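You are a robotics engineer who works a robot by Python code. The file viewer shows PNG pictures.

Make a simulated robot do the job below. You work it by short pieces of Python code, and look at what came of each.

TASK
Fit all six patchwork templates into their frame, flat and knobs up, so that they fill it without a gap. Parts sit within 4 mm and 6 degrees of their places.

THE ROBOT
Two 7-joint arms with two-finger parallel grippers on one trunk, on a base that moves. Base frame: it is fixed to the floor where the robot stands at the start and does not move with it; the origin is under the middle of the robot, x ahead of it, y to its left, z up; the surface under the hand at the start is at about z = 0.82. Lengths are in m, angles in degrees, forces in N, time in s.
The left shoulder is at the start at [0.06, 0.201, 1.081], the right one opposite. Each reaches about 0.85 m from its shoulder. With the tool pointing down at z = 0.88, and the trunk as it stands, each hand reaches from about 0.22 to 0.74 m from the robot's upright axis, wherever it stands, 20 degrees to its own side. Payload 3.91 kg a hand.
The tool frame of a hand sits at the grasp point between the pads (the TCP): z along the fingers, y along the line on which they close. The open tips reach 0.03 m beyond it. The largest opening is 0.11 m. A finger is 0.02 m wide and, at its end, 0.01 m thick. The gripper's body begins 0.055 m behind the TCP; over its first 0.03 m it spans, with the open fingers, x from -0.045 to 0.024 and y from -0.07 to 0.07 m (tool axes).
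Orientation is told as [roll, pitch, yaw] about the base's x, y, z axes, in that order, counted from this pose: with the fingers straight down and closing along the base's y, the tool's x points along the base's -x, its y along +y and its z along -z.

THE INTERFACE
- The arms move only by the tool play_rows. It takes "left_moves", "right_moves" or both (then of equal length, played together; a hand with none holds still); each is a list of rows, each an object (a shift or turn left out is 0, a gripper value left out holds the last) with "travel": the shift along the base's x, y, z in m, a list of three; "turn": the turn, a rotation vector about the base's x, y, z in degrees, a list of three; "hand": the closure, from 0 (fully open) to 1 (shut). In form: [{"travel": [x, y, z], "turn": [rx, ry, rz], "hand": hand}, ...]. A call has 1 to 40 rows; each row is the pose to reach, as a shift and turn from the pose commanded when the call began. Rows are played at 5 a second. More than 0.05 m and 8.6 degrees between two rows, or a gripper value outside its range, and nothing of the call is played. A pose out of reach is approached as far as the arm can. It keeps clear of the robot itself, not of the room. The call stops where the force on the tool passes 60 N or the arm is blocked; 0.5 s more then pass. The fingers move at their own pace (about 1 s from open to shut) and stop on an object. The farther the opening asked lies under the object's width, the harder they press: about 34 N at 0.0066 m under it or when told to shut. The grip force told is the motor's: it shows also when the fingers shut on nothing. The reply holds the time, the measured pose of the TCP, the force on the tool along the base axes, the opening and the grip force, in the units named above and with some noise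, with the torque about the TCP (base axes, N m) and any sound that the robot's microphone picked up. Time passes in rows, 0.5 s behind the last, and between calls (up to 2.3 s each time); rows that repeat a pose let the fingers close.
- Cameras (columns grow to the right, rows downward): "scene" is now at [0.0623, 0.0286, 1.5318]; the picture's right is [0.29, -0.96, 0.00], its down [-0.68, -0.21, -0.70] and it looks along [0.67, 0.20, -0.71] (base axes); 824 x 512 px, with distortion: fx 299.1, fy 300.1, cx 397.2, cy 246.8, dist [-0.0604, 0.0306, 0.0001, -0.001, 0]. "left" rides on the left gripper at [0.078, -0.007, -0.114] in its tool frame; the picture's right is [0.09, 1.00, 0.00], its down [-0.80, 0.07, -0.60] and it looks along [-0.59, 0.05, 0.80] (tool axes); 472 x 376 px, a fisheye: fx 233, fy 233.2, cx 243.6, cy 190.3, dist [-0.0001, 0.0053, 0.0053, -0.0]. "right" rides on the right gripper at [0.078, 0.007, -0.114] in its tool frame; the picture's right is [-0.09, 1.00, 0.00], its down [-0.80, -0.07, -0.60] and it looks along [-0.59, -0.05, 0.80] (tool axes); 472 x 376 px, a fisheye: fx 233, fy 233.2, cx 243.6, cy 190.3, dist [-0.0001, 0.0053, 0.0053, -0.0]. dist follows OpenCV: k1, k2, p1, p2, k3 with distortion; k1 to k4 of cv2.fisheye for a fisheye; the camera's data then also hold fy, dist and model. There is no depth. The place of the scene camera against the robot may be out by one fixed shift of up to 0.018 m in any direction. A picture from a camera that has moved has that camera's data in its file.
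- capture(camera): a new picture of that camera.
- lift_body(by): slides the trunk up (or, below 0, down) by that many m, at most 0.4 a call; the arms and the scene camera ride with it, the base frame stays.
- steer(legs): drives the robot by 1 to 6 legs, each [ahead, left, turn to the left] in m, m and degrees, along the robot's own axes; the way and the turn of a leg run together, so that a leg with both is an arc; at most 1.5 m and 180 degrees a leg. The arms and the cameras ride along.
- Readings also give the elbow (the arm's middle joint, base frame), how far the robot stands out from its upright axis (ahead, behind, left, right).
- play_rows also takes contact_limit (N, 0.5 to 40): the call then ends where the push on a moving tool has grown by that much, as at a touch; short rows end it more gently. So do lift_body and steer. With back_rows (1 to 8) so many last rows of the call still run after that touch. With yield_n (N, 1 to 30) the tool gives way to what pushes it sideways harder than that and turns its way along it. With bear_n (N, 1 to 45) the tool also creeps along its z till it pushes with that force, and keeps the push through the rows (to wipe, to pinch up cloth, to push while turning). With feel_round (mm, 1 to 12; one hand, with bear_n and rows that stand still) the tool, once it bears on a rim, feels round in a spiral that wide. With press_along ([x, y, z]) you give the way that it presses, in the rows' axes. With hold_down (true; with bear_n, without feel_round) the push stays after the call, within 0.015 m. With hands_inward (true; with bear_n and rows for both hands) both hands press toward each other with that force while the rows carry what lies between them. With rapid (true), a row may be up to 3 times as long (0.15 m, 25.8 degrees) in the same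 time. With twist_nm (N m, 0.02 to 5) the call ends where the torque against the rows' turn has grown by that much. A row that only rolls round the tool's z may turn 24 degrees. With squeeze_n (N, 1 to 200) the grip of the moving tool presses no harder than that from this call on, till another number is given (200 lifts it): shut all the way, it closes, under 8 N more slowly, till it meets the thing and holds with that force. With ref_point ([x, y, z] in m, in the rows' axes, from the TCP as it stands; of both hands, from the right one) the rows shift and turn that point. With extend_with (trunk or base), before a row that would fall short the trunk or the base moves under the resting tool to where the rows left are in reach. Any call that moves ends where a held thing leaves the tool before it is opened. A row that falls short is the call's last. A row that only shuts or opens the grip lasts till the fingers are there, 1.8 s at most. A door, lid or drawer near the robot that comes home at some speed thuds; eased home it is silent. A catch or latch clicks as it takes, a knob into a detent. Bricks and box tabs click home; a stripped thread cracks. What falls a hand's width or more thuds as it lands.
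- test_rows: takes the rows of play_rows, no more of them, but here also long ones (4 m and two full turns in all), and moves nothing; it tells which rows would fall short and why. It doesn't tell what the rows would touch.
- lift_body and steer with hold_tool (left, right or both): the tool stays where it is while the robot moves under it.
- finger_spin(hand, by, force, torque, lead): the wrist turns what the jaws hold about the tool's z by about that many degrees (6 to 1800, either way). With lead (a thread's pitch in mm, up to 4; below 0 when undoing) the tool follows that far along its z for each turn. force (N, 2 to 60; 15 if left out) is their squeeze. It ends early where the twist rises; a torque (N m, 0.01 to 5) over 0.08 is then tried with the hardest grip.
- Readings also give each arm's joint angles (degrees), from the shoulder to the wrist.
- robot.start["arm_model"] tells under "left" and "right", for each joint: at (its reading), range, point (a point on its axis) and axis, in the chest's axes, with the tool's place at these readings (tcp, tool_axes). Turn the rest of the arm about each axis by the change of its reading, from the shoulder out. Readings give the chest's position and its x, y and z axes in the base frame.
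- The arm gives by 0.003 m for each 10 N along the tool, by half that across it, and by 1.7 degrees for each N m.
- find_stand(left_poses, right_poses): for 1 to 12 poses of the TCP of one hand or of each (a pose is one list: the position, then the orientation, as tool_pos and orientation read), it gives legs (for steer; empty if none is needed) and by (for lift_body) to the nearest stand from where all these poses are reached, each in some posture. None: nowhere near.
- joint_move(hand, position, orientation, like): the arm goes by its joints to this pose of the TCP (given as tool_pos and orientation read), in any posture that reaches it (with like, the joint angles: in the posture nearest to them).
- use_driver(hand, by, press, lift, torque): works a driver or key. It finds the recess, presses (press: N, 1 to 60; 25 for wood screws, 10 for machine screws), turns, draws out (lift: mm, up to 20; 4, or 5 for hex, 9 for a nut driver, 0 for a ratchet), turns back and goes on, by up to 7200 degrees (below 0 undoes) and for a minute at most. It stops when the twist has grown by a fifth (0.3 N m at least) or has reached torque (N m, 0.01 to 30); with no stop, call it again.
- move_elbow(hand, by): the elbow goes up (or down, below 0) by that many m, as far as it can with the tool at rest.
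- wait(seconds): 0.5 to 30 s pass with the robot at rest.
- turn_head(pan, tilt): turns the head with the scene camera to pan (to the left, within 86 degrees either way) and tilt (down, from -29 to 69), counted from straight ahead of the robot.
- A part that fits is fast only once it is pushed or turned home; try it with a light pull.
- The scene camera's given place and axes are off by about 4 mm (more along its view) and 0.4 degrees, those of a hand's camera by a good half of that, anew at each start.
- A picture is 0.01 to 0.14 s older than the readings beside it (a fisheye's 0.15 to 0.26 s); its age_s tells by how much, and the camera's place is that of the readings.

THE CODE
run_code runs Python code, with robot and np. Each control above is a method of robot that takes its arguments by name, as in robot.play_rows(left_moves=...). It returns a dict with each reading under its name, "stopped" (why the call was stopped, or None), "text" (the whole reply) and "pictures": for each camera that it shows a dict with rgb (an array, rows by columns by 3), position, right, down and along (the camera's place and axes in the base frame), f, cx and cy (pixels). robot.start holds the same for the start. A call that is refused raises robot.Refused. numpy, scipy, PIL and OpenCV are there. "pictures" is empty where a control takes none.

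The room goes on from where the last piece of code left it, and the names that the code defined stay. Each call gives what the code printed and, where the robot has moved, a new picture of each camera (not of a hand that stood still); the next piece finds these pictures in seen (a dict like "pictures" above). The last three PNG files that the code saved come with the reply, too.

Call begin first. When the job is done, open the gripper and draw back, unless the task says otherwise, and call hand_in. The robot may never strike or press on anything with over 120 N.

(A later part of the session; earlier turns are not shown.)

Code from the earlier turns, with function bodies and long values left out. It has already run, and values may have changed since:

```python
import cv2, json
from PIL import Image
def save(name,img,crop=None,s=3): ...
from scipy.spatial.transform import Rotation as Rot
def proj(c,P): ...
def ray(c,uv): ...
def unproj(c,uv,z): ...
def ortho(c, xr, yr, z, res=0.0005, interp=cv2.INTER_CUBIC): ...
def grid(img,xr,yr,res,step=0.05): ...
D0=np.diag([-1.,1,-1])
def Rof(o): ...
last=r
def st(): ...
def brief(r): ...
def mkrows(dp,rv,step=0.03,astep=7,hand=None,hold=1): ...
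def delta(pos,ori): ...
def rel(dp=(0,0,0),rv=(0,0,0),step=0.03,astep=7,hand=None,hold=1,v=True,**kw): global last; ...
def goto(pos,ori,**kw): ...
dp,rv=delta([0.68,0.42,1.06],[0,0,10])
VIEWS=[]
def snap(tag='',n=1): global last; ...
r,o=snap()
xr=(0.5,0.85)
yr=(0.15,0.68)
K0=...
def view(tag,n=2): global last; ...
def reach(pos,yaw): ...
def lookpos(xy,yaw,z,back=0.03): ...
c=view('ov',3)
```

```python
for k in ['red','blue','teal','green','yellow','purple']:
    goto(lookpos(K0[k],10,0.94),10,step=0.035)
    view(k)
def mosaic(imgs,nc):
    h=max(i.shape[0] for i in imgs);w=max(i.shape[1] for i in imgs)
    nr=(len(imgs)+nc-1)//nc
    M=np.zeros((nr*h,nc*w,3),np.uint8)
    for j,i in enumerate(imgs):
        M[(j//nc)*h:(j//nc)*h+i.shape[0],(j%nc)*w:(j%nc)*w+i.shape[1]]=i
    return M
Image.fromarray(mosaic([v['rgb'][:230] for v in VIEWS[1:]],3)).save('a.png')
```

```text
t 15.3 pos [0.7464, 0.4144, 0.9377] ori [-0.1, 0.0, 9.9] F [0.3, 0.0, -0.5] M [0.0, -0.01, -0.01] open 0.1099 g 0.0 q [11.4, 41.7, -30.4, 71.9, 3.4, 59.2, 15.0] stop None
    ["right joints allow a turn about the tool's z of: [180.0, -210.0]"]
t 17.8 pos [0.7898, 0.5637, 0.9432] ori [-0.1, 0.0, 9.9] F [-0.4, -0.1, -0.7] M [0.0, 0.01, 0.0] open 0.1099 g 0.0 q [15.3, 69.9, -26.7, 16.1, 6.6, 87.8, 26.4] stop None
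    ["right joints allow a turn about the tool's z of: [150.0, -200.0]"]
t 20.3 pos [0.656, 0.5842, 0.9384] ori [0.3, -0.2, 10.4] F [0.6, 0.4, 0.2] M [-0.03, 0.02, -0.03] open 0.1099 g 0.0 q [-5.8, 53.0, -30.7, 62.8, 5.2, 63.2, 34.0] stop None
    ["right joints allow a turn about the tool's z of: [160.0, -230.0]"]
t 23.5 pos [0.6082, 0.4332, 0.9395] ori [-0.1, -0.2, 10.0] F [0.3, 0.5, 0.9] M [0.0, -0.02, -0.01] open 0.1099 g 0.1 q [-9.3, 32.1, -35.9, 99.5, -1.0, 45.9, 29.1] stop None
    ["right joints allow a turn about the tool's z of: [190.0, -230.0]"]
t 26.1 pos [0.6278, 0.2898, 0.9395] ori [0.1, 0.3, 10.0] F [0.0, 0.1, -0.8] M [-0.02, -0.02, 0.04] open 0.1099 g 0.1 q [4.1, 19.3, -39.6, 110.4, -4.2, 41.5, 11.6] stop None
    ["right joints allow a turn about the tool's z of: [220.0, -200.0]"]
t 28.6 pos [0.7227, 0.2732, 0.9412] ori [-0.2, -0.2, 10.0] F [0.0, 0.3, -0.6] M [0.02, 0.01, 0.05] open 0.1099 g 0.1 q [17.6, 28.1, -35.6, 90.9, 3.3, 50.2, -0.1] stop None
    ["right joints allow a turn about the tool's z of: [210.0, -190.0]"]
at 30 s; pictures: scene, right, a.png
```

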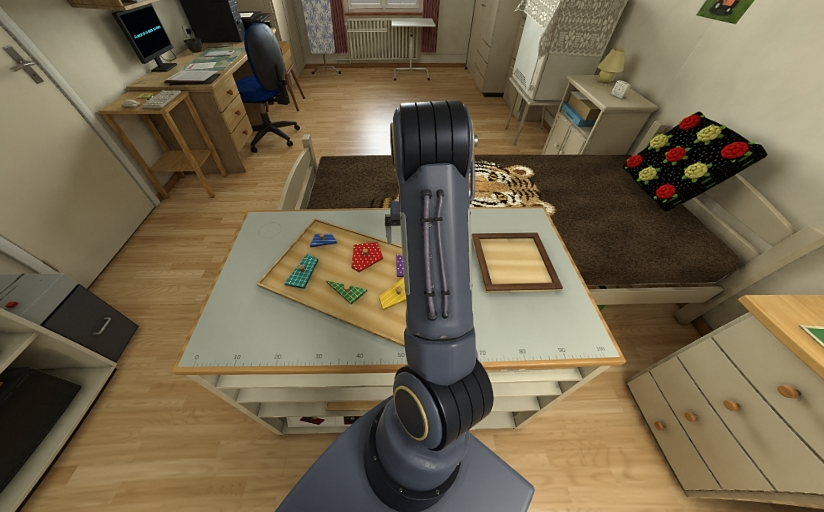

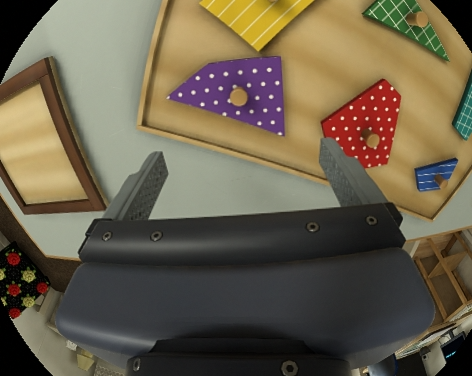

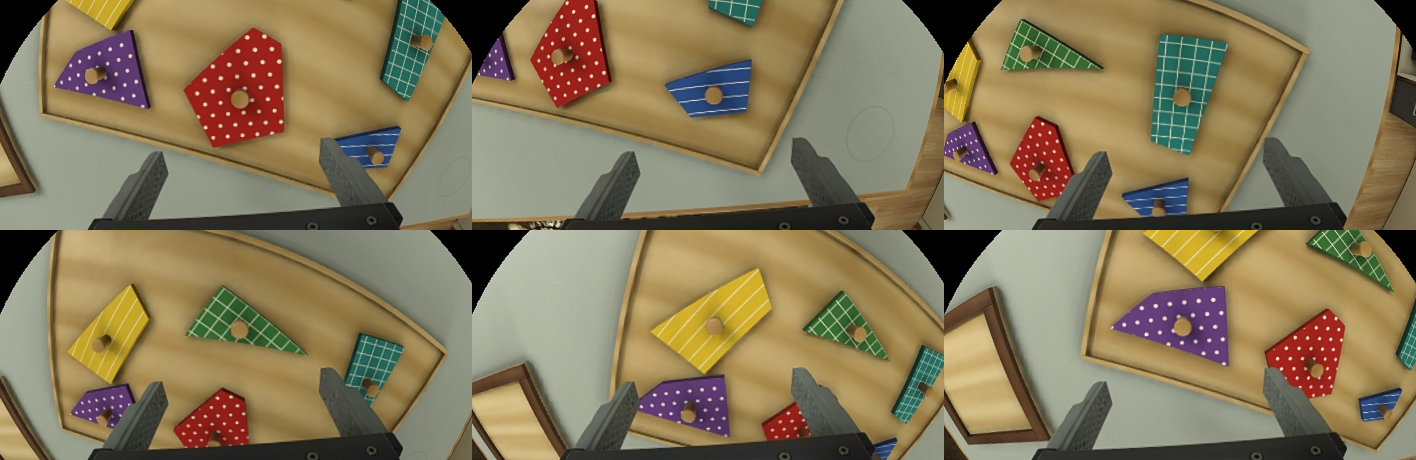

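```python
for yaw,z,back in [(-50,0.91,0.02),(-110,0.94,0.03),(-140,0.90,0.01),(-20,0.895,0.005),(70,0.91,0.02),(120,0.94,0.03),(170,0.91,0.02)]:
    goto(lookpos(K0['red'],yaw,z,back),yaw,step=0.035,astep=8)
    view('red%d'%yaw)
Image.fromarray(mosaic([v['rgb'][:230] for v in VIEWS[7:]],3)).save('a.png')
```

```text
t 31.8 pos [0.7287, 0.3957, 0.9108] ori [0.1, -0.1, -50.2] F [-0.5, 0.5, 0.1] M [0.01, 0.01, 0.01] open 0.1099 g 0.1 q [2.2, 45.7, -48.1, 80.1, 20.1, 53.6, 63.0] stop None
    ["right joints allow a turn about the tool's z of: [130.0, -270.0]"]
t 34.9 pos [0.7058, 0.3805, 0.9398] ori [0.1, 0.1, -110.4] F [1.1, -0.3, 0.1] M [0.06, 0.02, -0.02] open 0.1099 g 0.0 q [-8.5, 46.2, -64.1, 86.3, 30.7, 57.2, 114.2] stop None
    ["right joints allow a turn about the tool's z of: [80.0, -330.0]"]
t 37.2 pos [0.7088, 0.4027, 0.8986] ori [-0.1, -0.1, -140.2] F [-0.3, 0.5, -0.1] M [0.03, -0.01, 0.03] open 0.1099 g 0.0 q [-7.6, 55.4, -66.0, 83.4, 40.6, 57.0, 141.3] stop None
    ["right joints allow a turn about the tool's z of: [40.0, -360.0]"]
t 41.8 pos [0.7227, 0.4081, 0.8954] ori [-0.3, 0.1, -19.7] F [0.8, -0.5, 0.8] M [0.01, 0.0, -0.01] open 0.1099 g 0.0 q [6.0, 45.2, -39.2, 79.6, 12.5, 51.5, 39.2] stop None
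    ["right joints allow a turn about the tool's z of: [160.0, -250.0]"]
t 45.8 pos [0.7235, 0.427, 0.9107] ori [0.6, 0.0, 70.0] F [-0.2, 0.0, -0.1] M [-0.01, 0.01, 0.02] open 0.1099 g 0.1 q [16.0, 41.2, -18.8, 76.5, -5.8, 54.1, -37.0] stop None
    ["right joints allow a turn about the tool's z of: [240.0, -160.0]"]
t 48.7 pos [0.7018, 0.4349, 0.9393] ori [-0.1, 0.1, 120.4] F [-0.5, 0.4, -0.8] M [-0.01, -0.01, -0.03] open 0.1099 g 0.1 q [19.0, 35.9, -7.8, 79.9, -16.3, 56.6, -77.9] stop None
    ["right joints allow a turn about the tool's z of: [290.0, -110.0]"]
t 51.6 pos [0.6971, 0.4122, 0.9093] ori [0.1, 0.0, 170.0] F [-0.6, -0.5, -0.3] M [0.01, 0.0, -0.04] open 0.1099 g 0.1 q [28.7, 36.1, 2.6, 84.7, -24.8, 52.7, -123.2] stop None
    ["right joints allow a turn about the tool's z of: [350.0, -60.0]"]
at 53 s; pictures: scene, right, a.png
```

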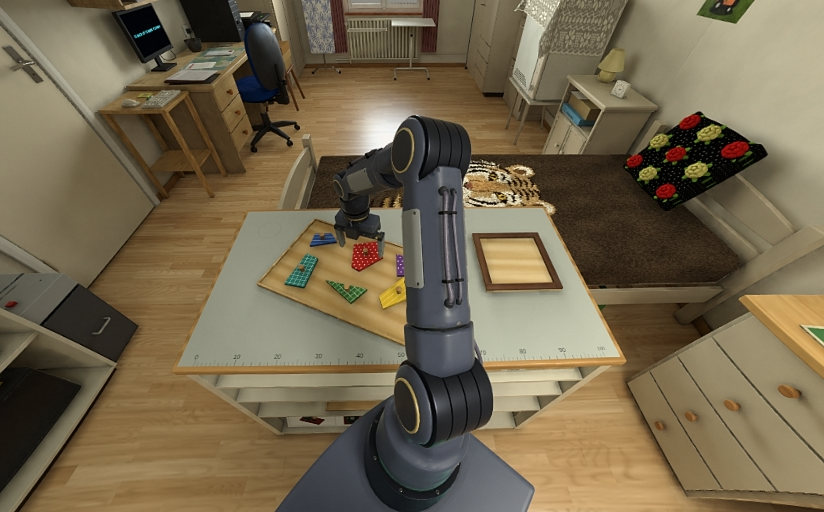

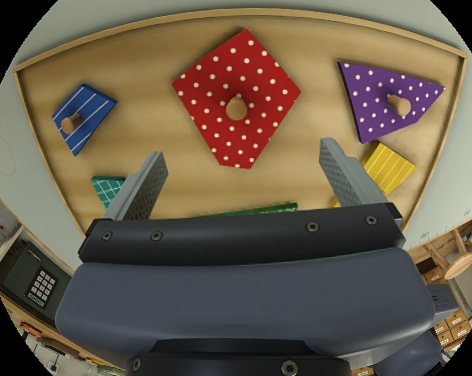

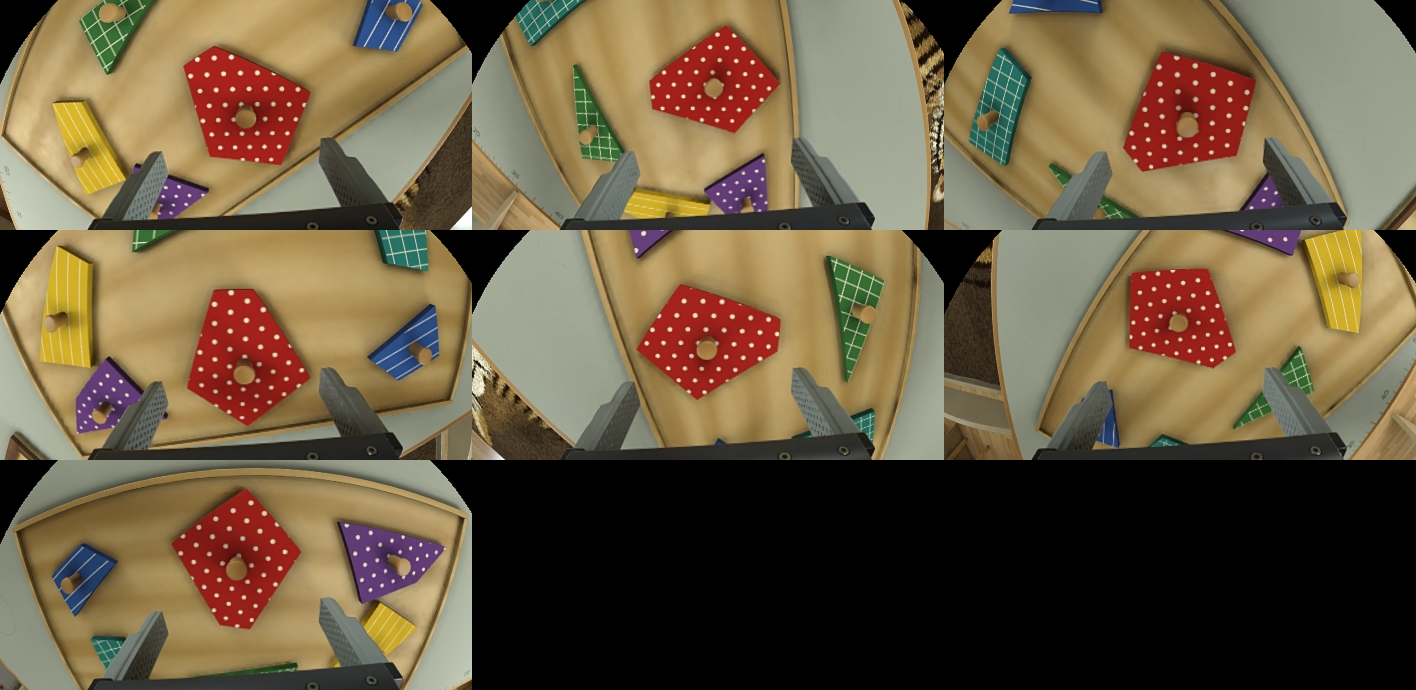

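```python
goto([0.68,0.3,0.98],60,astep=8)
FC=(0.765,-0.045)
for yaw,z,back in [(10,0.98,0.02),(-35,0.95,0.02),(-80,0.96,0.03),(-170,0.96,0.03)]:
    print(reach(lookpos(FC,yaw,z,back),yaw))
goto(lookpos(FC,10,0.98,0.02),10); view('frame10')
```

```text
t 55.7 pos [0.6788, 0.3007, 0.9807] ori [-0.3, -0.2, 60.0] F [0.1, 0.6, 0.7] M [-0.02, 0.01, 0.0] open 0.1099 g 0.2 q [19.5, 18.0, -20.9, 97.2, -11.5, 53.3, -33.5] stop None
    ["right joints allow a turn about the tool's z of: [260.0, -150.0]"]
every row is in reach
every row is in reach
every row is in reach
right hand would fall short: row 16 (row 16: joint 7 at its end (1 is at the shoulder); short by 0.007 m and 3.0 degrees; another posture of the arm reaches the last pose; with extend_with the robot looks for a place from which the rows are in reach)
t 58.7 pos [0.7868, -0.0419, 0.9796] ori [-0.1, 0.3, 10.1] F [-0.2, -0.7, 0.0] M [0.0, -0.01, 0.04] open 0.1099 g 0.1 q [64.5, 33.0, -31.3, 60.5, 16.7, 70.6, -42.1] stop None
    ["right joints allow a turn about the tool's z of: [230.0, -140.0]"]
at 60 s; pictures: scene, right
```

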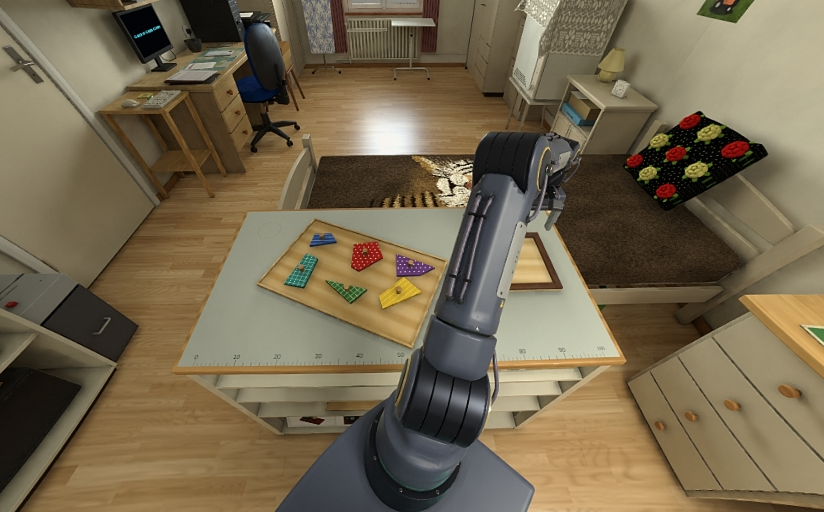

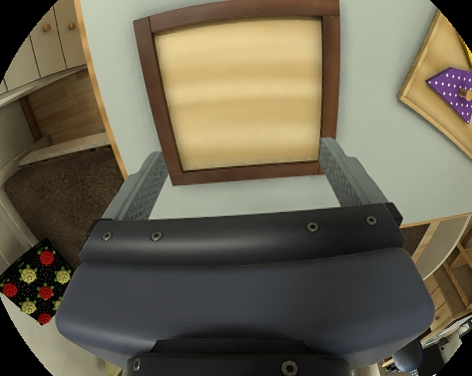

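```python
n0=len(VIEWS)-1
for yaw,z,back in [(100,0.96,0.02),(55,0.95,0.02),(-35,0.95,0.02),(-80,0.96,0.02),(-168,0.96,0.02)]:
    goto(lookpos(FC,yaw,z,back),yaw,astep=8); view('frame%d'%yaw)
Image.fromarray(mosaic([v['rgb'][:230] for v in VIEWS[n0:]],3)).save('a.png')
import pickle; pickle.dump(VIEWS,open('views.pkl','wb'))
```

```text
t 62.5 pos [0.7607, -0.0254, 0.9591] ori [0.4, -0.3, 100.1] F [-0.9, -0.5, -0.9] M [-0.02, 0.04, -0.01] open 0.1099 g 0.1 q [71.5, 27.7, -15.3, 71.3, 5.7, 62.2, -126.4] stop None
    ["right joints allow a turn about the tool's z of: [330.0, -50.0]"]
t 65.2 pos [0.7775, -0.0287, 0.95] ori [0.1, 0.0, 55.0] F [0.8, 0.0, -0.5] M [-0.01, -0.02, -0.05] open 0.1099 g 0.0 q [67.0, 31.8, -23.4, 67.1, 11.6, 63.5, -84.1] stop None
    ["right joints allow a turn about the tool's z of: [280.0, -100.0]"]
t 69.0 pos [0.7807, -0.0565, 0.9497] ori [-0.4, 0.1, -35.3] F [0.2, -0.2, 0.3] M [-0.01, -0.03, -0.01] open 0.1099 g 0.1 q [61.9, 37.4, -41.1, 62.0, 25.9, 68.4, -3.2] stop None
    ["right joints allow a turn about the tool's z of: [190.0, -180.0]"]
t 71.6 pos [0.7683, -0.0647, 0.958] ori [0.0, -0.1, -80.1] F [-0.2, -0.2, 0.0] M [0.02, 0.02, -0.03] open 0.1099 g 0.0 q [58.9, 37.3, -49.1, 64.3, 31.5, 69.5, 36.9] stop None
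    ["right joints allow a turn about the tool's z of: [150.0, -230.0]"]
t 75.7 pos [0.7465, -0.0495, 0.9612] ori [0.1, -0.2, -168.3] F [0.7, 0.1, -0.3] M [-0.03, 0.01, -0.01] open 0.1099 g 0.1 q [47.5, 39.9, -67.4, 72.4, 42.9, 70.8, 117.4] stop None
    ["right joints allow a turn about the tool's z of: [60.0, -320.0]"]
at 77 s; pictures: scene, right, a.png
```

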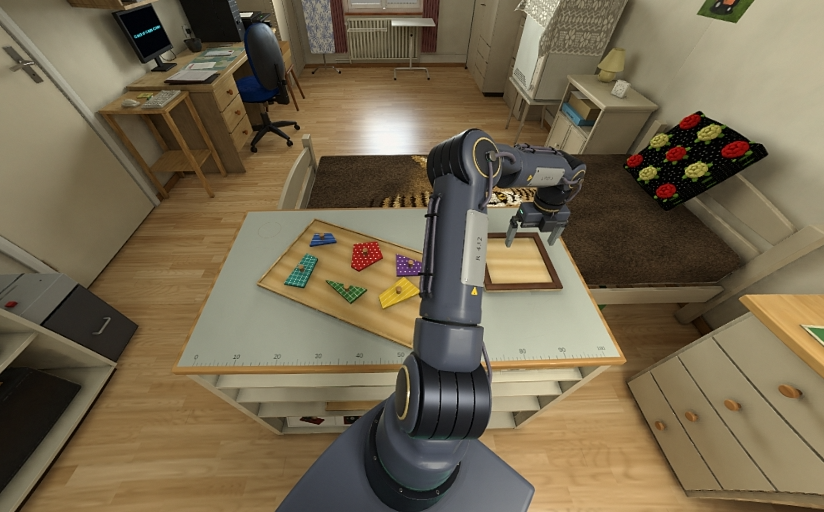

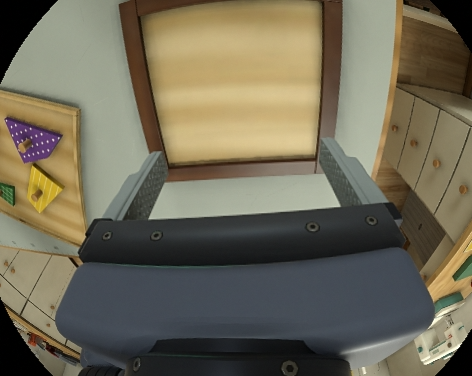

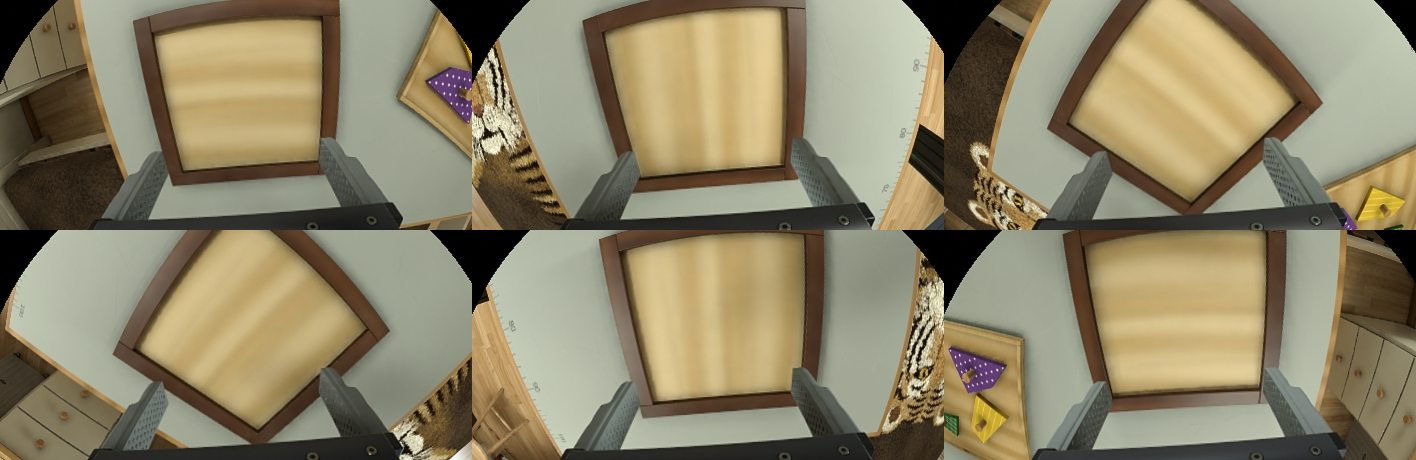

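```python
from scipy import ndimage as ndi
from scipy.optimize import least_squares
def camR(c): return np.stack([c['right'],c['down'],c['along']],1)
def orthon(M):
    U,_,Vt=np.linalg.svd(M); return U@Vt
# nominal mount
Ms=[];ts=[]
for v in VIEWS:
    Ms.append(v['tR'].T@camR(v)); ts.append(v['tR'].T@(v['position']-v['tp']))
M0=orthon(np.mean(Ms,0)); t0=np.mean(ts,0); print(M0,t0,np.std(ts,0),np.std(Ms,0).max())
for v in VIEWS:
    v['Rc']=orthon(camR(v)); v['pc']=np.array(v['position'])
def dots(v):
    im=v['rgb'].astype(np.float32)
    g=im[...,1]
    hsv=cv2.cvtColor(v['rgb'],cv2.COLOR_RGB2HSV)
    red=((hsv[...,0]<8)|(hsv[...,0]>172))&(hsv[...,1]>150)&(hsv[...,2]>70)
    pur=((hsv[...,0]>125)&(hsv[...,0]<165))&(hsv[...,1]>80)&(hsv[...,2]>50)
    out=[]
    for name,m in [('red',red),('purple',pur)]:
        lab,n=ndi.label(m)
        if n==0: continue
        for i in range(1,n+1):
            mm=lab==i
            if mm.sum()<300: continue
            holes=ndi.binary_fill_holes(mm)&~mm
            l2,n2=ndi.label(holes)
            for j in range(1,n2+1):
                h=l2==j
                if 4<=h.sum()<=60:
                    hd=ndi.binary_dilation(h,iterations=1)
                    ring=ndi.binary_dilation(hd,iterations=1)&~hd
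                    bg=np.median(g[ring])
                    if g[ring].max()>bg+35: continue
                    w=np.clip(g-bg,0,None)*hd
                    if w.max()<70: continue
                    yy,xx=np.nonzero(hd); ww=w[yy,xx]
                    out.append((name,(xx*ww).sum()/ww.sum(),(yy*ww).sum()/ww.sum()))
    return out
for v in VIEWS:
    v['dots']=dots(v); print(v['tag'],len(v['dots']),end='; ')
import matplotlib
```

```text
[[-8.86224919e-02 -8.00407069e-01 -5.92869782e-01]
 [ 9.96065223e-01 -7.14252606e-02 -5.24643011e-02]
 [-3.53081203e-04 -5.95186489e-01  8.03587530e-01]] [ 0.07783795  0.00666417 -0.11399822] [0.00078169 0.00100411 0.00084595] 0.0012139670988342477
ov 48; red 50; blue 38; teal 45; green 34; yellow 27; purple 47; red-50 39; red-110 46; red-140 34; red-20 46; red70 33; red120 34; red170 54; frame10 17; frame100 0; frame55 0; frame-35 0; frame-80 0; frame-168 19; Traceback (most recent call last):
  File "code15", line 43, in <module>
    import matplotlib
ModuleNotFoundError: No module named 'matplotlib'
at 77 s; pictures: none, as the robot has not moved
```

```python
for v in VIEWS:
    print(v['tag'],np.round((v['tR'].T@(v['pc']-v['tp'])-t0)*1000,2),np.round((v['pc']-v['tp']-v['tR']@t0)*1000,2),np.round(Rot.from_matrix(v['Rc']@(v['tR']@M0).T).as_rotvec(degrees=True),2))
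def mk(v,R,p):
    c=dict(v); c['position']=p; c['right']=R[:,0]; c['down']=R[:,1]; c['along']=R[:,2]; return c
# best z by consistency
from scipy.spatial import cKDTree
def cloud(v,z,name):
    uv=[d[1:] for d in v['dots'] if d[0]==name]
    return unproj(v,uv,z)[:,:2] if uv else np.zeros((0,2))
for z in np.arange(0.822,0.846,0.003):
    ref=cloud(VIEWS[1],z,'red'); T=cKDTree(ref)
    print(round(z,3),[round(np.median(T.query(cloud(v,z,'red'))[0])*1000,1) for v in VIEWS[:14] if len(cloud(v,z,'red'))>5])
```

```text
ov [0.32 1.12 0.32] [-0.51  1.05 -0.32] [ 0.05 -0.1  -0.18]
red [ 0.48 -0.76 -0.01] [-0.34 -0.83  0.01] [-0.    0.01  0.08]
blue [ 1.42  1.39 -0.62] [-1.64  1.12  0.61] [0.02 0.03 0.03]
teal [ 0.58 -0.68 -0.61] [-0.45 -0.78  0.6 ] [ 0.07 -0.16 -0.05]
green [0.37 0.6  1.21] [-0.46  0.53 -1.21] [-0.11  0.04 -0.13]
yellow [-0.51  0.72 -0.3 ] [0.37 0.8  0.3 ] [-0.02  0.04  0.01]
purple [ 0.01 -1.09 -0.79] [ 0.17 -1.07  0.8 ] [ 0.13  0.15 -0.05]
red-50 [-1.44 -2.78  1.78] [-1.2  -2.89 -1.78] [-0.11  0.06 -0.04]
red-110 [-0.18 -0.15  1.71] [-0.19 -0.12 -1.71] [-0.04  0.03  0.09]
red-140 [ 0.55 -0.36 -0.04] [0.19 0.63 0.04] [ 0.01 -0.09 -0.01]
red-20 [ 1.55 -0.47 -0.71] [-1.61  0.09  0.72] [-0.04 -0.11  0.02]
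red70 [-0.14  0.93  0.16] [-0.83  0.45 -0.15] [-0.   -0.05  0.07]
red120 [-0.77 -0.31 -1.02] [-0.12  0.82  1.03] [-0.1  -0.06 -0.08]
red170 [-0.95 -0.2   0.55] [-0.9   0.37 -0.56] [0.07 0.06 0.03]
frame10 [-0.49  1.13  0.52] [ 0.28  1.19 -0.53] [0.05 0.02 0.02]
frame100 [0.34 0.62 0.42] [-0.56 -0.44 -0.42] [-0.07  0.01  0.04]
frame55 [0.63 1.37 0.25] [-1.48  0.26 -0.25] [-0.03  0.09 -0.03]
frame-35 [-0.16  0.37 -1.15] [0.35 0.21 1.15] [0.03 0.11 0.08]
frame-80 [-0.22 -0.51 -1.02] [-0.46 -0.3   1.02] [-0.11  0.01  0.02]
frame-168 [-1.4  -0.94 -0.65] [-1.56  0.63  0.65] [-0.01  0.03  0.08]
0.822 [np.float64(1.7), np.float64(0.0), np.float64(7.7), np.float64(6.4), np.float64(6.8), np.float64(4.7), np.float64(7.4), np.float64(2.5), np.float64(3.8), np.float64(4.4), np.float64(1.1), np.float64(4.2), np.float64(4.4), np.float64(5.0)]
0.825 [np.float64(1.3), np.float64(0.0), np.float64(6.9), np.float64(7.7), np.float64(4.9), np.float64(6.4), np.float64(5.5), np.float64(2.1), np.float64(3.9), np.float64(4.1), np.float64(0.5), np.float64(3.7), np.float64(4.4), np.float64(4.6)]
0.828 [np.float64(0.9), np.float64(0.0), np.float64(4.9), np.float64(6.8), np.float64(3.1), np.float64(5.9), np.float64(3.6), np.float64(1.9), np.float64(4.2), np.float64(4.5), np.float64(0.7), np.float64(3.2), np.float64(4.6), np.float64(4.6)]
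0.831 [np.float64(0.5), np.float64(0.0), np.float64(2.9), np.float64(4.2), np.float64(1.4), np.float64(3.6), np.float64(1.7), np.float64(2.1), np.float64(4.8), np.float64(5.3), np.float64(1.3), np.float64(3.0), np.float64(5.1), np.float64(5.1)]
0.834 [np.float64(0.2), np.float64(0.0), np.float64(1.4), np.float64(1.6), np.float64(1.3), np.float64(1.3), np.float64(0.5), np.float64(2.5), np.float64(5.5), np.float64(6.4), np.float64(1.9), np.float64(3.0), np.float64(5.7), np.float64(6.0)]
0.837 [np.float64(0.3), np.float64(0.0), np.float64(2.1), np.float64(1.3), np.float64(3.0), np.float64(1.3), np.float64(2.3), np.float64(3.0), np.float64(6.3), np.float64(6.2), np.float64(2.6), np.float64(3.2), np.float64(6.4), np.float64(6.3)]
0.84 [np.float64(0.7), np.float64(0.0), np.float64(4.0), np.float64(3.8), np.float64(4.9), np.float64(3.6), np.float64(4.2), np.float64(3.6), np.float64(7.0), np.float64(4.4), np.float64(3.4), np.float64(3.6), np.float64(7.2), np.float64(5.4)]
0.843 [np.float64(1.0), np.float64(0.0), np.float64(6.1), np.float64(6.4), np.float64(6.8), np.float64(5.9), np.float64(6.1), np.float64(4.3), np.float64(5.9), np.float64(2.6), np.float64(4.1), np.float64(4.1), np.float64(7.9), np.float64(5.0)]
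0.846 [np.float64(1.4), np.float64(0.0), np.float64(6.9), np.float64(6.0), np.float64(7.3), np.float64(6.4), np.float64(6.8), np.float64(5.0), np.float64(4.7), np.float64(1.3), np.float64(4.8), np.float64(4.7), np.float64(6.8), np.float64(5.1)]
at 77 s; pictures: none, as the robot has not moved
```

```python
ZT=0.835
refs={'red':cloud(VIEWS[1],ZT,'red'),'purple':cloud(VIEWS[6],ZT,'purple')}
PT=np.vstack([refs['red'],refs['purple']]); off={'red':0,'purple':len(refs['red'])}
obs=[]
for i,v in enumerate(VIEWS):
    for name in refs:
        uv=np.array([d[1:] for d in v['dots'] if d[0]==name])
        if len(uv)<5: continue
        X=unproj(v,uv,ZT)[:,:2]; T=cKDTree(refs[name]); best=None
        for dx in np.arange(-0.008,0.0081,0.0005):
            for dy in np.arange(-0.008,0.0081,0.0005):
                d,_=T.query(X+[dx,dy]); s=np.minimum(d,0.003).sum()
                if best is None or s<best[0]: best=(s,dx,dy)
        d,j=T.query(X+best[1:])
        print(v['tag'],name,np.round(np.array(best[1:])*1000,1),(d<0.002).sum(),len(d))
        for a,b,dd in zip(uv,j,d):
            if dd<0.002: obs.append((i,off[name]+b,a[0],a[1]))
obs=np.array(obs)
vi=sorted(set(obs[:,0].astype(int)))
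def BA(src='cam',sp=0.0007,sr=0.08,intr=False):
    npt=len(PT)
    def unpack(x):
        return x[:3],x[3:6],x[6],x[7:10],x[10:10+2*npt].reshape(-1,2),x[10+2*npt:].reshape(-1,6)
    def res(x):
        dt,dr,z,ik,P,E=unpack(x); out=[]
        for n,i in enumerate(vi):
            v=VIEWS[i]
            if src=='cam': Rt=v['Rc']@M0.T; pt=v['pc']-Rt@t0
            else: Rt=v['tR']; pt=v['tp']
            Rt=Rot.from_rotvec(E[n,3:],degrees=True).as_matrix()@Rt; pt=pt+E[n,:3]*1e-3
            c=mk(v,Rt@Rot.from_rotvec(dr,degrees=True).as_matrix()@M0,pt+Rt@(t0+dt*1e-3))
            c['f']=v['f']+ik[0];c['fy']=v['fy']+ik[0];c['cx']=v['cx']+ik[1];c['cy']=v['cy']+ik[2]
            o=obs[obs[:,0]==i]; X=np.c_[P[o[:,1].astype(int)]*1e-3,np.full(len(o),z*1e-3)]
            out.append(((proj(c,X)-o[:,2:])/0.15).ravel())
        out+= [(E[:,:3]/(sp*1000)).ravel(),(E[:,3:]/sr).ravel(),dt/np.array([3,3,1.]),dr/0.5,ik/(2 if intr else 1e-3),((P-PT*1000)/50).ravel()]
        return np.concatenate(out)
    x0=np.r_[np.zeros(6),ZT*1000,np.zeros(3),PT.ravel()*1000,np.zeros(6*len(vi))]
    s=least_squares(res,x0,loss='soft_l1',f_scale=2)
    dt,dr,z,ik,P,E=unpack(s.x)
    rr=s.fun[:2*len(obs)]*0.15
    print(src,'cost',s.cost,'dt',dt.round(2),'dr',dr.round(3),'z',round(z,2),'ik',ik.round(2),'rms px',rr.std().round(3),'E std',E.std(0).round(3))
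    return dt,dr,z,ik,P,E
A1=BA('cam');A2=BA('tool');A3=BA('cam',intr=True)
for n,i in enumerate(vi): print(VIEWS[i]['tag'],A1[5][n].round(2),A2[5][n].round(2))
```

```text
ov red [0. 0.] 30 30
ov purple [ 0.5 -1.5] 18 18
red red [0. 0.] 32 32
red purple [ 0.  -0.5] 18 18
blue red [ 1.  -0.5] 28 32
blue purple [ 1.5 -1.5] 6 6
teal red [-1.   0.5] 26 29
teal purple [-0.5 -0.5] 16 16
green red [1.5 0.5] 20 22
green purple [ 1.5 -1.5] 12 12
yellow red [ 0.  -0.5] 7 8
yellow purple [ 0.  -1.5] 19 19
purple red [0. 1.] 24 25
purple purple [0. 0.] 22 22
red-50 red [ 1.5 -2. ] 30 33
red-50 purple [ 1.5 -4. ] 6 6
red-110 red [-2.  -5.5] 30 32
red-110 purple [-2. -7.] 13 14
red-140 red [-3.5 -6. ] 29 31
red-20 red [ 1. -2.] 31 34
red-20 purple [ 1.5 -2. ] 12 12
red70 red [-3.  0.] 32 33
red120 red [-5.5 -1.5] 31 32
red170 red [-5.  -3.5] 31 33
red170 purple [-5. -5.] 19 21
frame10 purple [0.  0.5] 15 17
frame-168 purple [-3.  -6.5] 16 19
cam cost 63.72173105605998 dt [-2.15  1.71 -0.01] dr [-0.073 -0.092  0.008] z 834.76 ik [-0.  0.  0.] rms px 0.041 E std [0.549 0.583 0.741 0.021 0.027 0.043]
tool cost 55.14482627847646 dt [-2.22  1.51 -0.02] dr [-0.073 -0.129  0.012] z 834.59 ik [-0.  0.  0.] rms px 0.041 E std [0.291 0.606 0.458 0.024 0.022 0.037]
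cam cost 62.898460445181065 dt [-2.19  1.8  -0.01] dr [-0.183 -0.146 -0.06 ] z 834.77 ik [-0.03  0.62  0.19] rms px 0.041 E std [0.544 0.584 0.734 0.019 0.026 0.046]
ov [-0.29 -0.13  0.62 -0.05  0.01  0.09] [-0.1   0.69  0.67  0.02 -0.01 -0.06]
red [ 0.11 -0.16 -0.27  0.01 -0.01 -0.08] [ 0.14 -0.78 -0.26 -0.01  0.    0.  ]
blue [ 1.39 -0.78 -0.27 -0.03  0.01 -0.03] [ 0.16  0.62  0.15 -0.03  0.06 -0.01]
teal [-0.63  0.27 -0.24 -0.04  0.06  0.05] [-0.25 -0.19  0.5   0.   -0.01 -0.01]
green [ 0.27  0.68  1.3  -0.   -0.03  0.03] [-0.24  0.65  0.28 -0.02  0.01 -0.01]
yellow [-0.05 -0.78 -0.3  -0.02  0.01 -0.01] [ 0.45 -0.11 -0.17 -0.03  0.01  0.02]
purple [-0.18  0.88 -0.3  -0.03 -0.03  0.02] [-0.16  0.06  0.49  0.03  0.01 -0.04]
red-50 [ 0.26  1.33  1.56  0.02 -0.05  0.02] [-0.48 -1.63 -0.1  -0.04 -0.02 -0.01]
red-110 [-0.75  0.21  0.87 -0.01 -0.02 -0.01] [-0.01 -0.03 -0.72 -0.   -0.03  0.08]
red-140 [-0.69 -0.37  0.01 -0.01  0.01  0.07] [ 0.74  0.19 -0.13 -0.01 -0.02  0.06]
red-20 [ 0.56 -0.57 -0.68  0.02 -0.03 -0.03] [-0.22 -0.37  0.16  0.01 -0.04 -0.01]
red70 [ 0.32 -0.64 -1.05  0.01  0.   -0.03] [-0.06 -0.41 -1.2   0.01 -0.    0.04]
red120 [-0.5  -0.01 -1.12  0.01  0.03 -0.01] [ 0.28  0.06 -0.26  0.01  0.01 -0.05]
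red170 [ 0.03  0.1   0.46  0.01  0.01 -0.05] [-0.19  0.25 -0.05  0.06  0.02 -0.01]
frame10 [-0.3   0.37  0.21  0.01  0.02  0.  ] [ 0.08  0.89  0.34  0.02  0.01 -0.01]
frame-168 [ 0.67 -0.14 -0.29 -0.01 -0.03 -0.03] [-0.11 -0.28  0.07  0.02 -0.01  0.03]
at 77 s; pictures: none, as the robot has not moved
```

```python
def fused(v):
    Rt1=v['Rc']@M0.T; pt1=v['pc']-Rt1@t0
    Rt=Rot.from_matrix([Rt1,v['tR']]).mean().as_matrix()
    return Rt,(pt1+v['tp'])/2
for v in VIEWS:
    v['tR0']=v['tR'];v['tp0']=v['tp']
    v['tR'],v['tp']=fused(v)
A=BA('tool',sp=0.0004,sr=0.05)
for v in VIEWS:
    v['fR'],v['fp']=v['tR'],v['tp']; v['tR'],v['tp']=v['tR0'],v['tp0']
dt,dr,ZT,_,PD,E=A; ZT=ZT*1e-3; PD=PD*1e-3
MC=Rot.from_rotvec(dr,degrees=True).as_matrix()@M0; TC=t0+dt*1e-3
def setpose(v,Rt,pt):
    v['Rt']=Rt;v['pt']=pt
    R=Rt@MC; v['position']=pt+Rt@TC; v['right']=R[:,0];v['down']=R[:,1];v['along']=R[:,2]
for i,v in enumerate(VIEWS):
    Rt,pt=v['fR'],v['fp']
    if i in vi:
        e=E[vi.index(i)]; Rt=Rot.from_rotvec(e[3:],degrees=True).as_matrix()@Rt; pt=pt+e[:3]*1e-3
    setpose(v,Rt,pt)
V={v['tag']:v for v in VIEWS}
ims=[]
for k,xy in K0.items():
    xr=(xy[0]-0.075,xy[0]+0.075);yr=(xy[1]-0.08,xy[1]+0.08)
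    ims.append(grid(ortho(V[k],xr,yr,ZT,0.0003),xr,yr,0.0003,0.02))
Image.fromarray(mosaic(ims,3)).save('a.png')
```

```text
tool cost 63.392610581082295 dt [-2.21  1.6  -0.03] dr [-0.071 -0.109  0.01 ] z 834.67 ik [-0.  0.  0.] rms px 0.042 E std [0.242 0.344 0.459 0.014 0.011 0.021]
at 77 s; pictures: a.png
```

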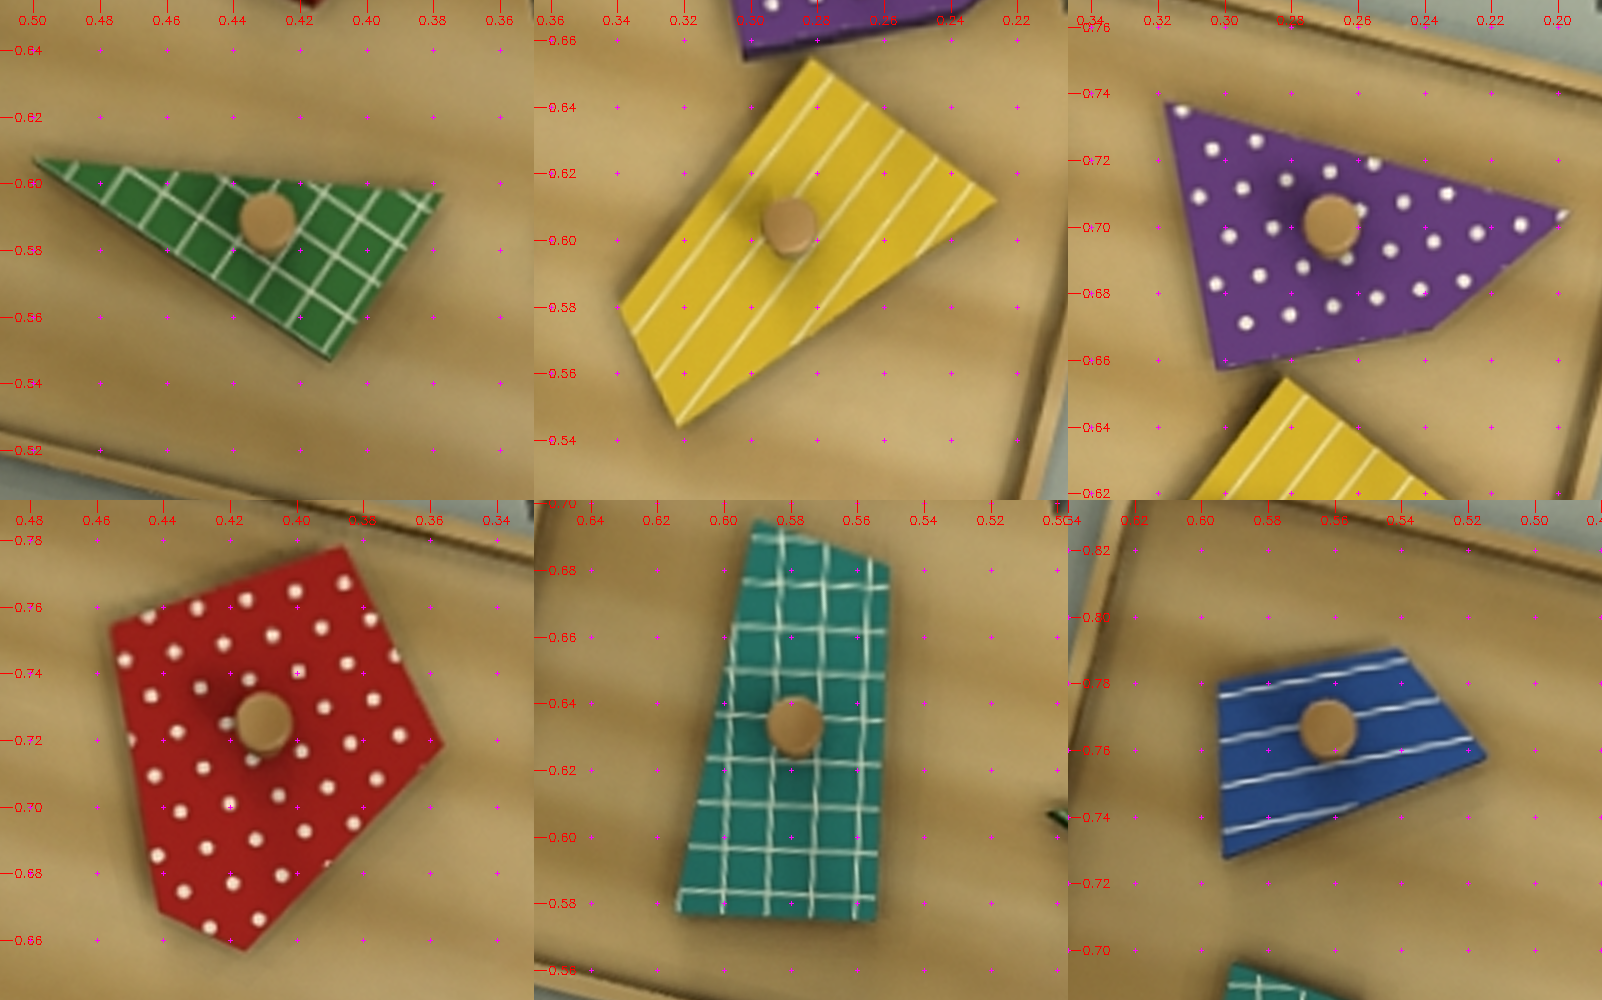

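```python
px={'green':[(32,157),(443,194),(331,360)],'yellow':[(811,57),(997,201),(679,427),(617,301)],'purple':[(1165,102),(1571,211),(1433,329),(1216,369)],
'red':[(109,625),(345,545),(444,744),(245,951),(160,911)],'teal':[(753,518),(890,566),(876,921),(676,913)],'blue':[(1217,682),(1399,646),(1488,757),(1224,858)]}
def area(P): return 0.5*np.sum(P[:,0]*np.roll(P[:,1],-1)-P[:,1]*np.roll(P[:,0],-1))
def centroid(P):
    Q=np.roll(P,-1,0); c=P[:,0]*Q[:,1]-P[:,1]*Q[:,0]
    return ((P+Q)*c[:,None]).sum(0)/(6*area(P))
POLY={}
for j,(k,xy) in enumerate(K0.items()):
    p=np.array(px[k],float)-[534*(j%3),500*(j//3)]
    P=np.c_[xy[0]+0.075-p[:,1]*0.0003,xy[1]+0.08-p[:,0]*0.0003]
    if area(P)<0: P=P[::-1]
    POLY[k]=P
def samp(img,uv):
    uv=np.asarray(uv,float); sh=uv.shape[:-1]; f=uv.reshape(-1,2)
    return np.stack([ndi.map_coordinates(img[...,ch],[f[:,1],f[:,0]],order=3,mode='nearest',prefilter=False) for ch in range(3)],-1).reshape(sh+(3,))
def spl(v):
    if 'spl' not in v:
        v['spl']=np.stack([ndi.spline_filter(v['rgb'][...,ch].astype(float),3) for ch in range(3)],-1)
    return v['spl']
# mask of the open gripper in the hand camera
GM=np.zeros((376,472),np.uint8)
cv2.fillPoly(GM,[np.array([(0,376),(0,260),(75,235),(92,215),(104,212),(126,172),(136,168),(148,148),(166,148),(172,174),(154,216),(338,203),(316,165),(317,135),(334,135),(349,153),(359,155),(388,200),(400,202),(472,260),(472,376)])],1)
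yy,xx=np.mgrid[:376,:472]; RIM=np.hypot(xx-243.6,yy-190.3)>250; RIM[:3]=1;RIM[:,:3]=1;RIM[:,-3:]=1
GM=(cv2.dilate(GM,np.ones((5,5),np.uint8))>0)|RIM
def okpix(v,uv):
    m=v.get('mask',GM); u=np.round(uv).astype(int)
    ins=(u[:,0]>=0)&(u[:,0]<472)&(u[:,1]>=0)&(u[:,1]<376)
    r=np.zeros(len(u),bool); r[ins]=~m[u[ins,1],u[ins,0]]; return r
COL={}
for k,P in POLY.items():
    c=centroid(P); pts=np.array([c+(p-c)*s for p in P for s in np.linspace(0.4,0.8,15)])
    COL[k]=np.median(samp(spl(V[k]),proj(V[k],np.c_[pts,np.full(len(pts),ZT)])),0)
print(COL)
def cang(a,b): return np.degrees(np.arccos(np.clip((a*b).sum(-1)/np.linalg.norm(a,axis=-1)/np.linalg.norm(b,axis=-1),-1,1)))
def edge_meas(v,A,B,col,w=2.5,margin=0.004,ds=0.0012,tol=7,mind=35,outcol=None):
    # A,B 3D points, inside on the left of A->B (seen from above). returns pixel positions of edge points
    A=np.array(A,float);B=np.array(B,float);L=np.linalg.norm(B-A); d=(B-A)/L
    n=np.cross(d,[0,0,1.]); n/=np.linalg.norm(n)
    s=np.arange(margin,L-margin,ds)
    if len(s)==0: return np.zeros((0,2))
    X=A+s[:,None]*d; u=proj(v,X); tn=proj(v,X+d*1e-4)-u; tn/=np.linalg.norm(tn,axis=1,keepdims=True)
    nn=np.c_[tn[:,1],-tn[:,0]]; nn*=np.sign(((proj(v,X+n*1e-4)-u)*nn).sum(1))[:,None]
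    ok=okpix(v,u+nn*w)&okpix(v,u-nn*w)
    u=u[ok];nn=nn[ok]
    if len(u)==0: return np.zeros((0,2))
    t=np.linspace(-w,w,int(w*8)+1)
    pr=samp(spl(v),u[:,None]+t[None,:,None]*nn[:,None])
    ci=pr[:,:3].mean(1);co=pr[:,-3:].mean(1); dc=co-ci; nd=np.linalg.norm(dc,axis=1)
    good=(cang(ci,col)<tol)&(nd>mind)&(cang(co,col)>tol)
    if outcol is not None: good&=cang(co,outcol)<tol+2
    a=((pr-ci[:,None])*dc[:,None]).sum(-1)/(nd**2+1e-9)[:,None]
    resid=np.linalg.norm(pr-ci[:,None]-a[...,None]*dc[:,None],axis=-1).max(1)/(nd+1e-9)
    good&=(resid<0.3)&(a.max(1)<1.25)&(a.min(1)>-0.3)
    out=[]
    for i in np.nonzero(good)[0]:
        j=np.nonzero((a[i,:-1]<0.5)&(a[i,1:]>=0.5))[0]
        if len(j)!=1: continue
        j=j[0]; tt=t[j]+(0.5-a[i,j])/(a[i,j+1]-a[i,j])*(t[1]-t[0]); out.append(u[i]+tt*nn[i])
    return np.array(out).reshape(-1,2)
def fitline(X,w=None):
    w=np.ones(len(X)) if w is None else w; ww=w.copy()
    for it in range(6):
        m=(X*ww[:,None]).sum(0)/ww.sum(); C=((X-m)*ww[:,None]).T@(X-m); n=np.linalg.eigh(C)[1][:,0]
        r=(X-m)@n; ww=w/(1+(r/0.0002)**2)
    return n,n@m,np.median(np.abs(r))
def lines2poly(ls):
    return np.array([np.linalg.solve([ls[i-1][0],ls[i][0]],[ls[i-1][1],ls[i][1]]) for i in range(len(ls))])
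def describe(P):
    E=np.roll(P,-1,0)-P; L=np.linalg.norm(E,axis=1); a=np.degrees(np.arctan2(E[:,1],E[:,0]))
    return 'len %s ang %s area %.0f'%((L*1000).round(1),(180-(a-np.roll(a,1))%360).round(1),area(P)*1e6)
for it in range(2):
  for k,P in POLY.items():
    ls=[];info=[]
    for i in range(len(P)):
        A=np.r_[P[i],ZT];B=np.r_[P[(i+1)%len(P)],ZT]; d=(B-A)/np.linalg.norm(B-A); n=np.cross(d,[0,0,1])
        Xs=[];ws=[];per=[]
        for v in VIEWS[:14]:
            dist=np.linalg.norm(v['position']-(A+B)/2)
            if (v['position']-A)@n>0.004 or dist>0.36: continue
            u=edge_meas(v,A,B,COL[k])
            if len(u)<5: continue
            X=unproj(v,u,ZT)[:,:2]; Xs.append(X); ws.append(np.full(len(X),(0.2/dist)**4)); per.append(round(np.median((X-A[:2])@n[:2])*1000,2))
        if Xs:
            l=fitline(np.vstack(Xs),np.concatenate(ws)); ls.append(l); info.append((sum(map(len,Xs)),round(l[2]*1000,2),[float(x) for x in per]))
        else: ls.append((n[:2],n@A,0)); info.append(None)
    POLY[k]=lines2poly(ls)
    if it==1:
        print(k,describe(POLY[k]),centroid(POLY[k]).round(4))
        for x in info: print('   ',x)
print(sum(area(P) for P in POLY.values())**.5)
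```

```text
{'green': array([ 49.99335391, 100.0623372 ,  45.97216537]), 'yellow': array([209.36861944, 175.93483269,  43.12295713]), 'purple': array([ 99.83155696,  61.21119934, 120.21745054]), 'red': array([152.89165401,  31.93561168,  25.67144942]), 'teal': array([ 37.67415336, 109.90147716,  97.51940459]), 'blue': array([ 39.99478399,  69.91801315, 121.7827357 ])}
green len [ 59.2 122.1 107.3] ang [89.5 61.5 29. ] area 3175 [0.5842 0.4284]
    (14, np.float64(0.05), [0.29, 0.01])
    (160, np.float64(0.19), [0.24, -0.14, 0.2])
    (126, np.float64(0.15), [-0.07, -0.01, -0.07, -0.29, -0.06, -0.14, 0.34, -0.12])
yellow len [ 40.  117.5  70.5  94.5] ang [116.6  80.6  72.9  90. ] area 5646 [0.6005 0.2881]
    (28, np.float64(0.06), [0.02, -0.07])
    (178, np.float64(0.18), [0.06, -0.05, -0.16, 0.31, -0.25])
    (194, np.float64(0.13), [-0.08, -0.23, -0.01, 0.2, -0.14, -0.11])
    (107, np.float64(0.06), [-0.03, 0.12])
purple len [ 67.7  52.9 127.1  82.5] ang [ 89.6 151.3  55.4  63.7] area 5563 [0.6964 0.2684]
    (162, np.float64(0.13), [0.08, -0.06, 0.02, 0.05, -0.34])
    (172, np.float64(0.21), [-0.1, 0.21, 0.21, -0.24, -0.26])
    (360, np.float64(0.14), [0.03, -0.26, -0.24, 0.09, -0.16, 0.29, -0.18, 0.06])
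    (108, np.float64(0.1), [0.28, -0.01])
red len [28.6 86.  67.5 74.3 87. ] ang [124.8 108.9 109.4  97.5  99.3] area 7689 [0.7209 0.41  ]
    (104, np.float64(0.12), [0.18, 0.09, 0.09, -0.08, -0.18, 0.06, -0.13, -0.26])
    (494, np.float64(0.11), [0.11, -0.14, -0.0, 0.0, -0.1, -0.22, 0.1, 0.17, -0.13])
    (412, np.float64(0.16), [-0.01, -0.22, -0.41, -0.2, 0.14, -0.27, -0.09, -0.05, -0.23, 0.09, 0.15, 0.13])
    (408, np.float64(0.14), [-0.02, 0.17, -0.18, -0.35, -0.02, 0.27, -0.18, -0.1, 0.1, 0.2])
    (455, np.float64(0.11), [0.26, 0.16, -0.28, 0.03, 0.05, 0.14, -0.13, -0.07, -0.02])
teal len [ 60.7 106.5  43.3 121.2] ang [ 80.6  90.2 107.3  82. ] area 5828 [0.629  0.5787]
    (88, np.float64(0.13), [0.03, -0.38, -0.68, -0.06])
    (65, np.float64(0.03), [-0.01])
    (13, np.float64(0.05), [0.0])
    (201, np.float64(0.19), [-0.08, 0.11, 0.13, -0.25, -0.47, -0.08, -0.34])
blue len [85.8 42.9 55.2 53.2] ang [ 70.9  70.9 119.3  98.9] area 3191 [0.7622 0.5618]
    None
    (81, np.float64(0.09), [-0.1, -0.31, 0.12, -0.02])
    (115, np.float64(0.11), [0.04, -0.16, 0.11])
    (132, np.float64(0.1), [-0.09, 0.13, 0.05, 0.01, -0.38])
0.1763293256043213
at 77 s; pictures: none, as the robot has not moved
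```

```python
xr=(0.63,0.90);yr=(-0.18,0.09)
ims=[grid(ortho(V[k],xr,yr,0.83,0.0004),xr,yr,0.0004,0.05) for k in ['frame10','frame55']]
Image.fromarray(mosaic(ims,2)).save('a.png')
save('b.png',V['purple']['rgb'],(0,40,130,230),7)
```

```text
at 77 s; pictures: a.png, b.png
```

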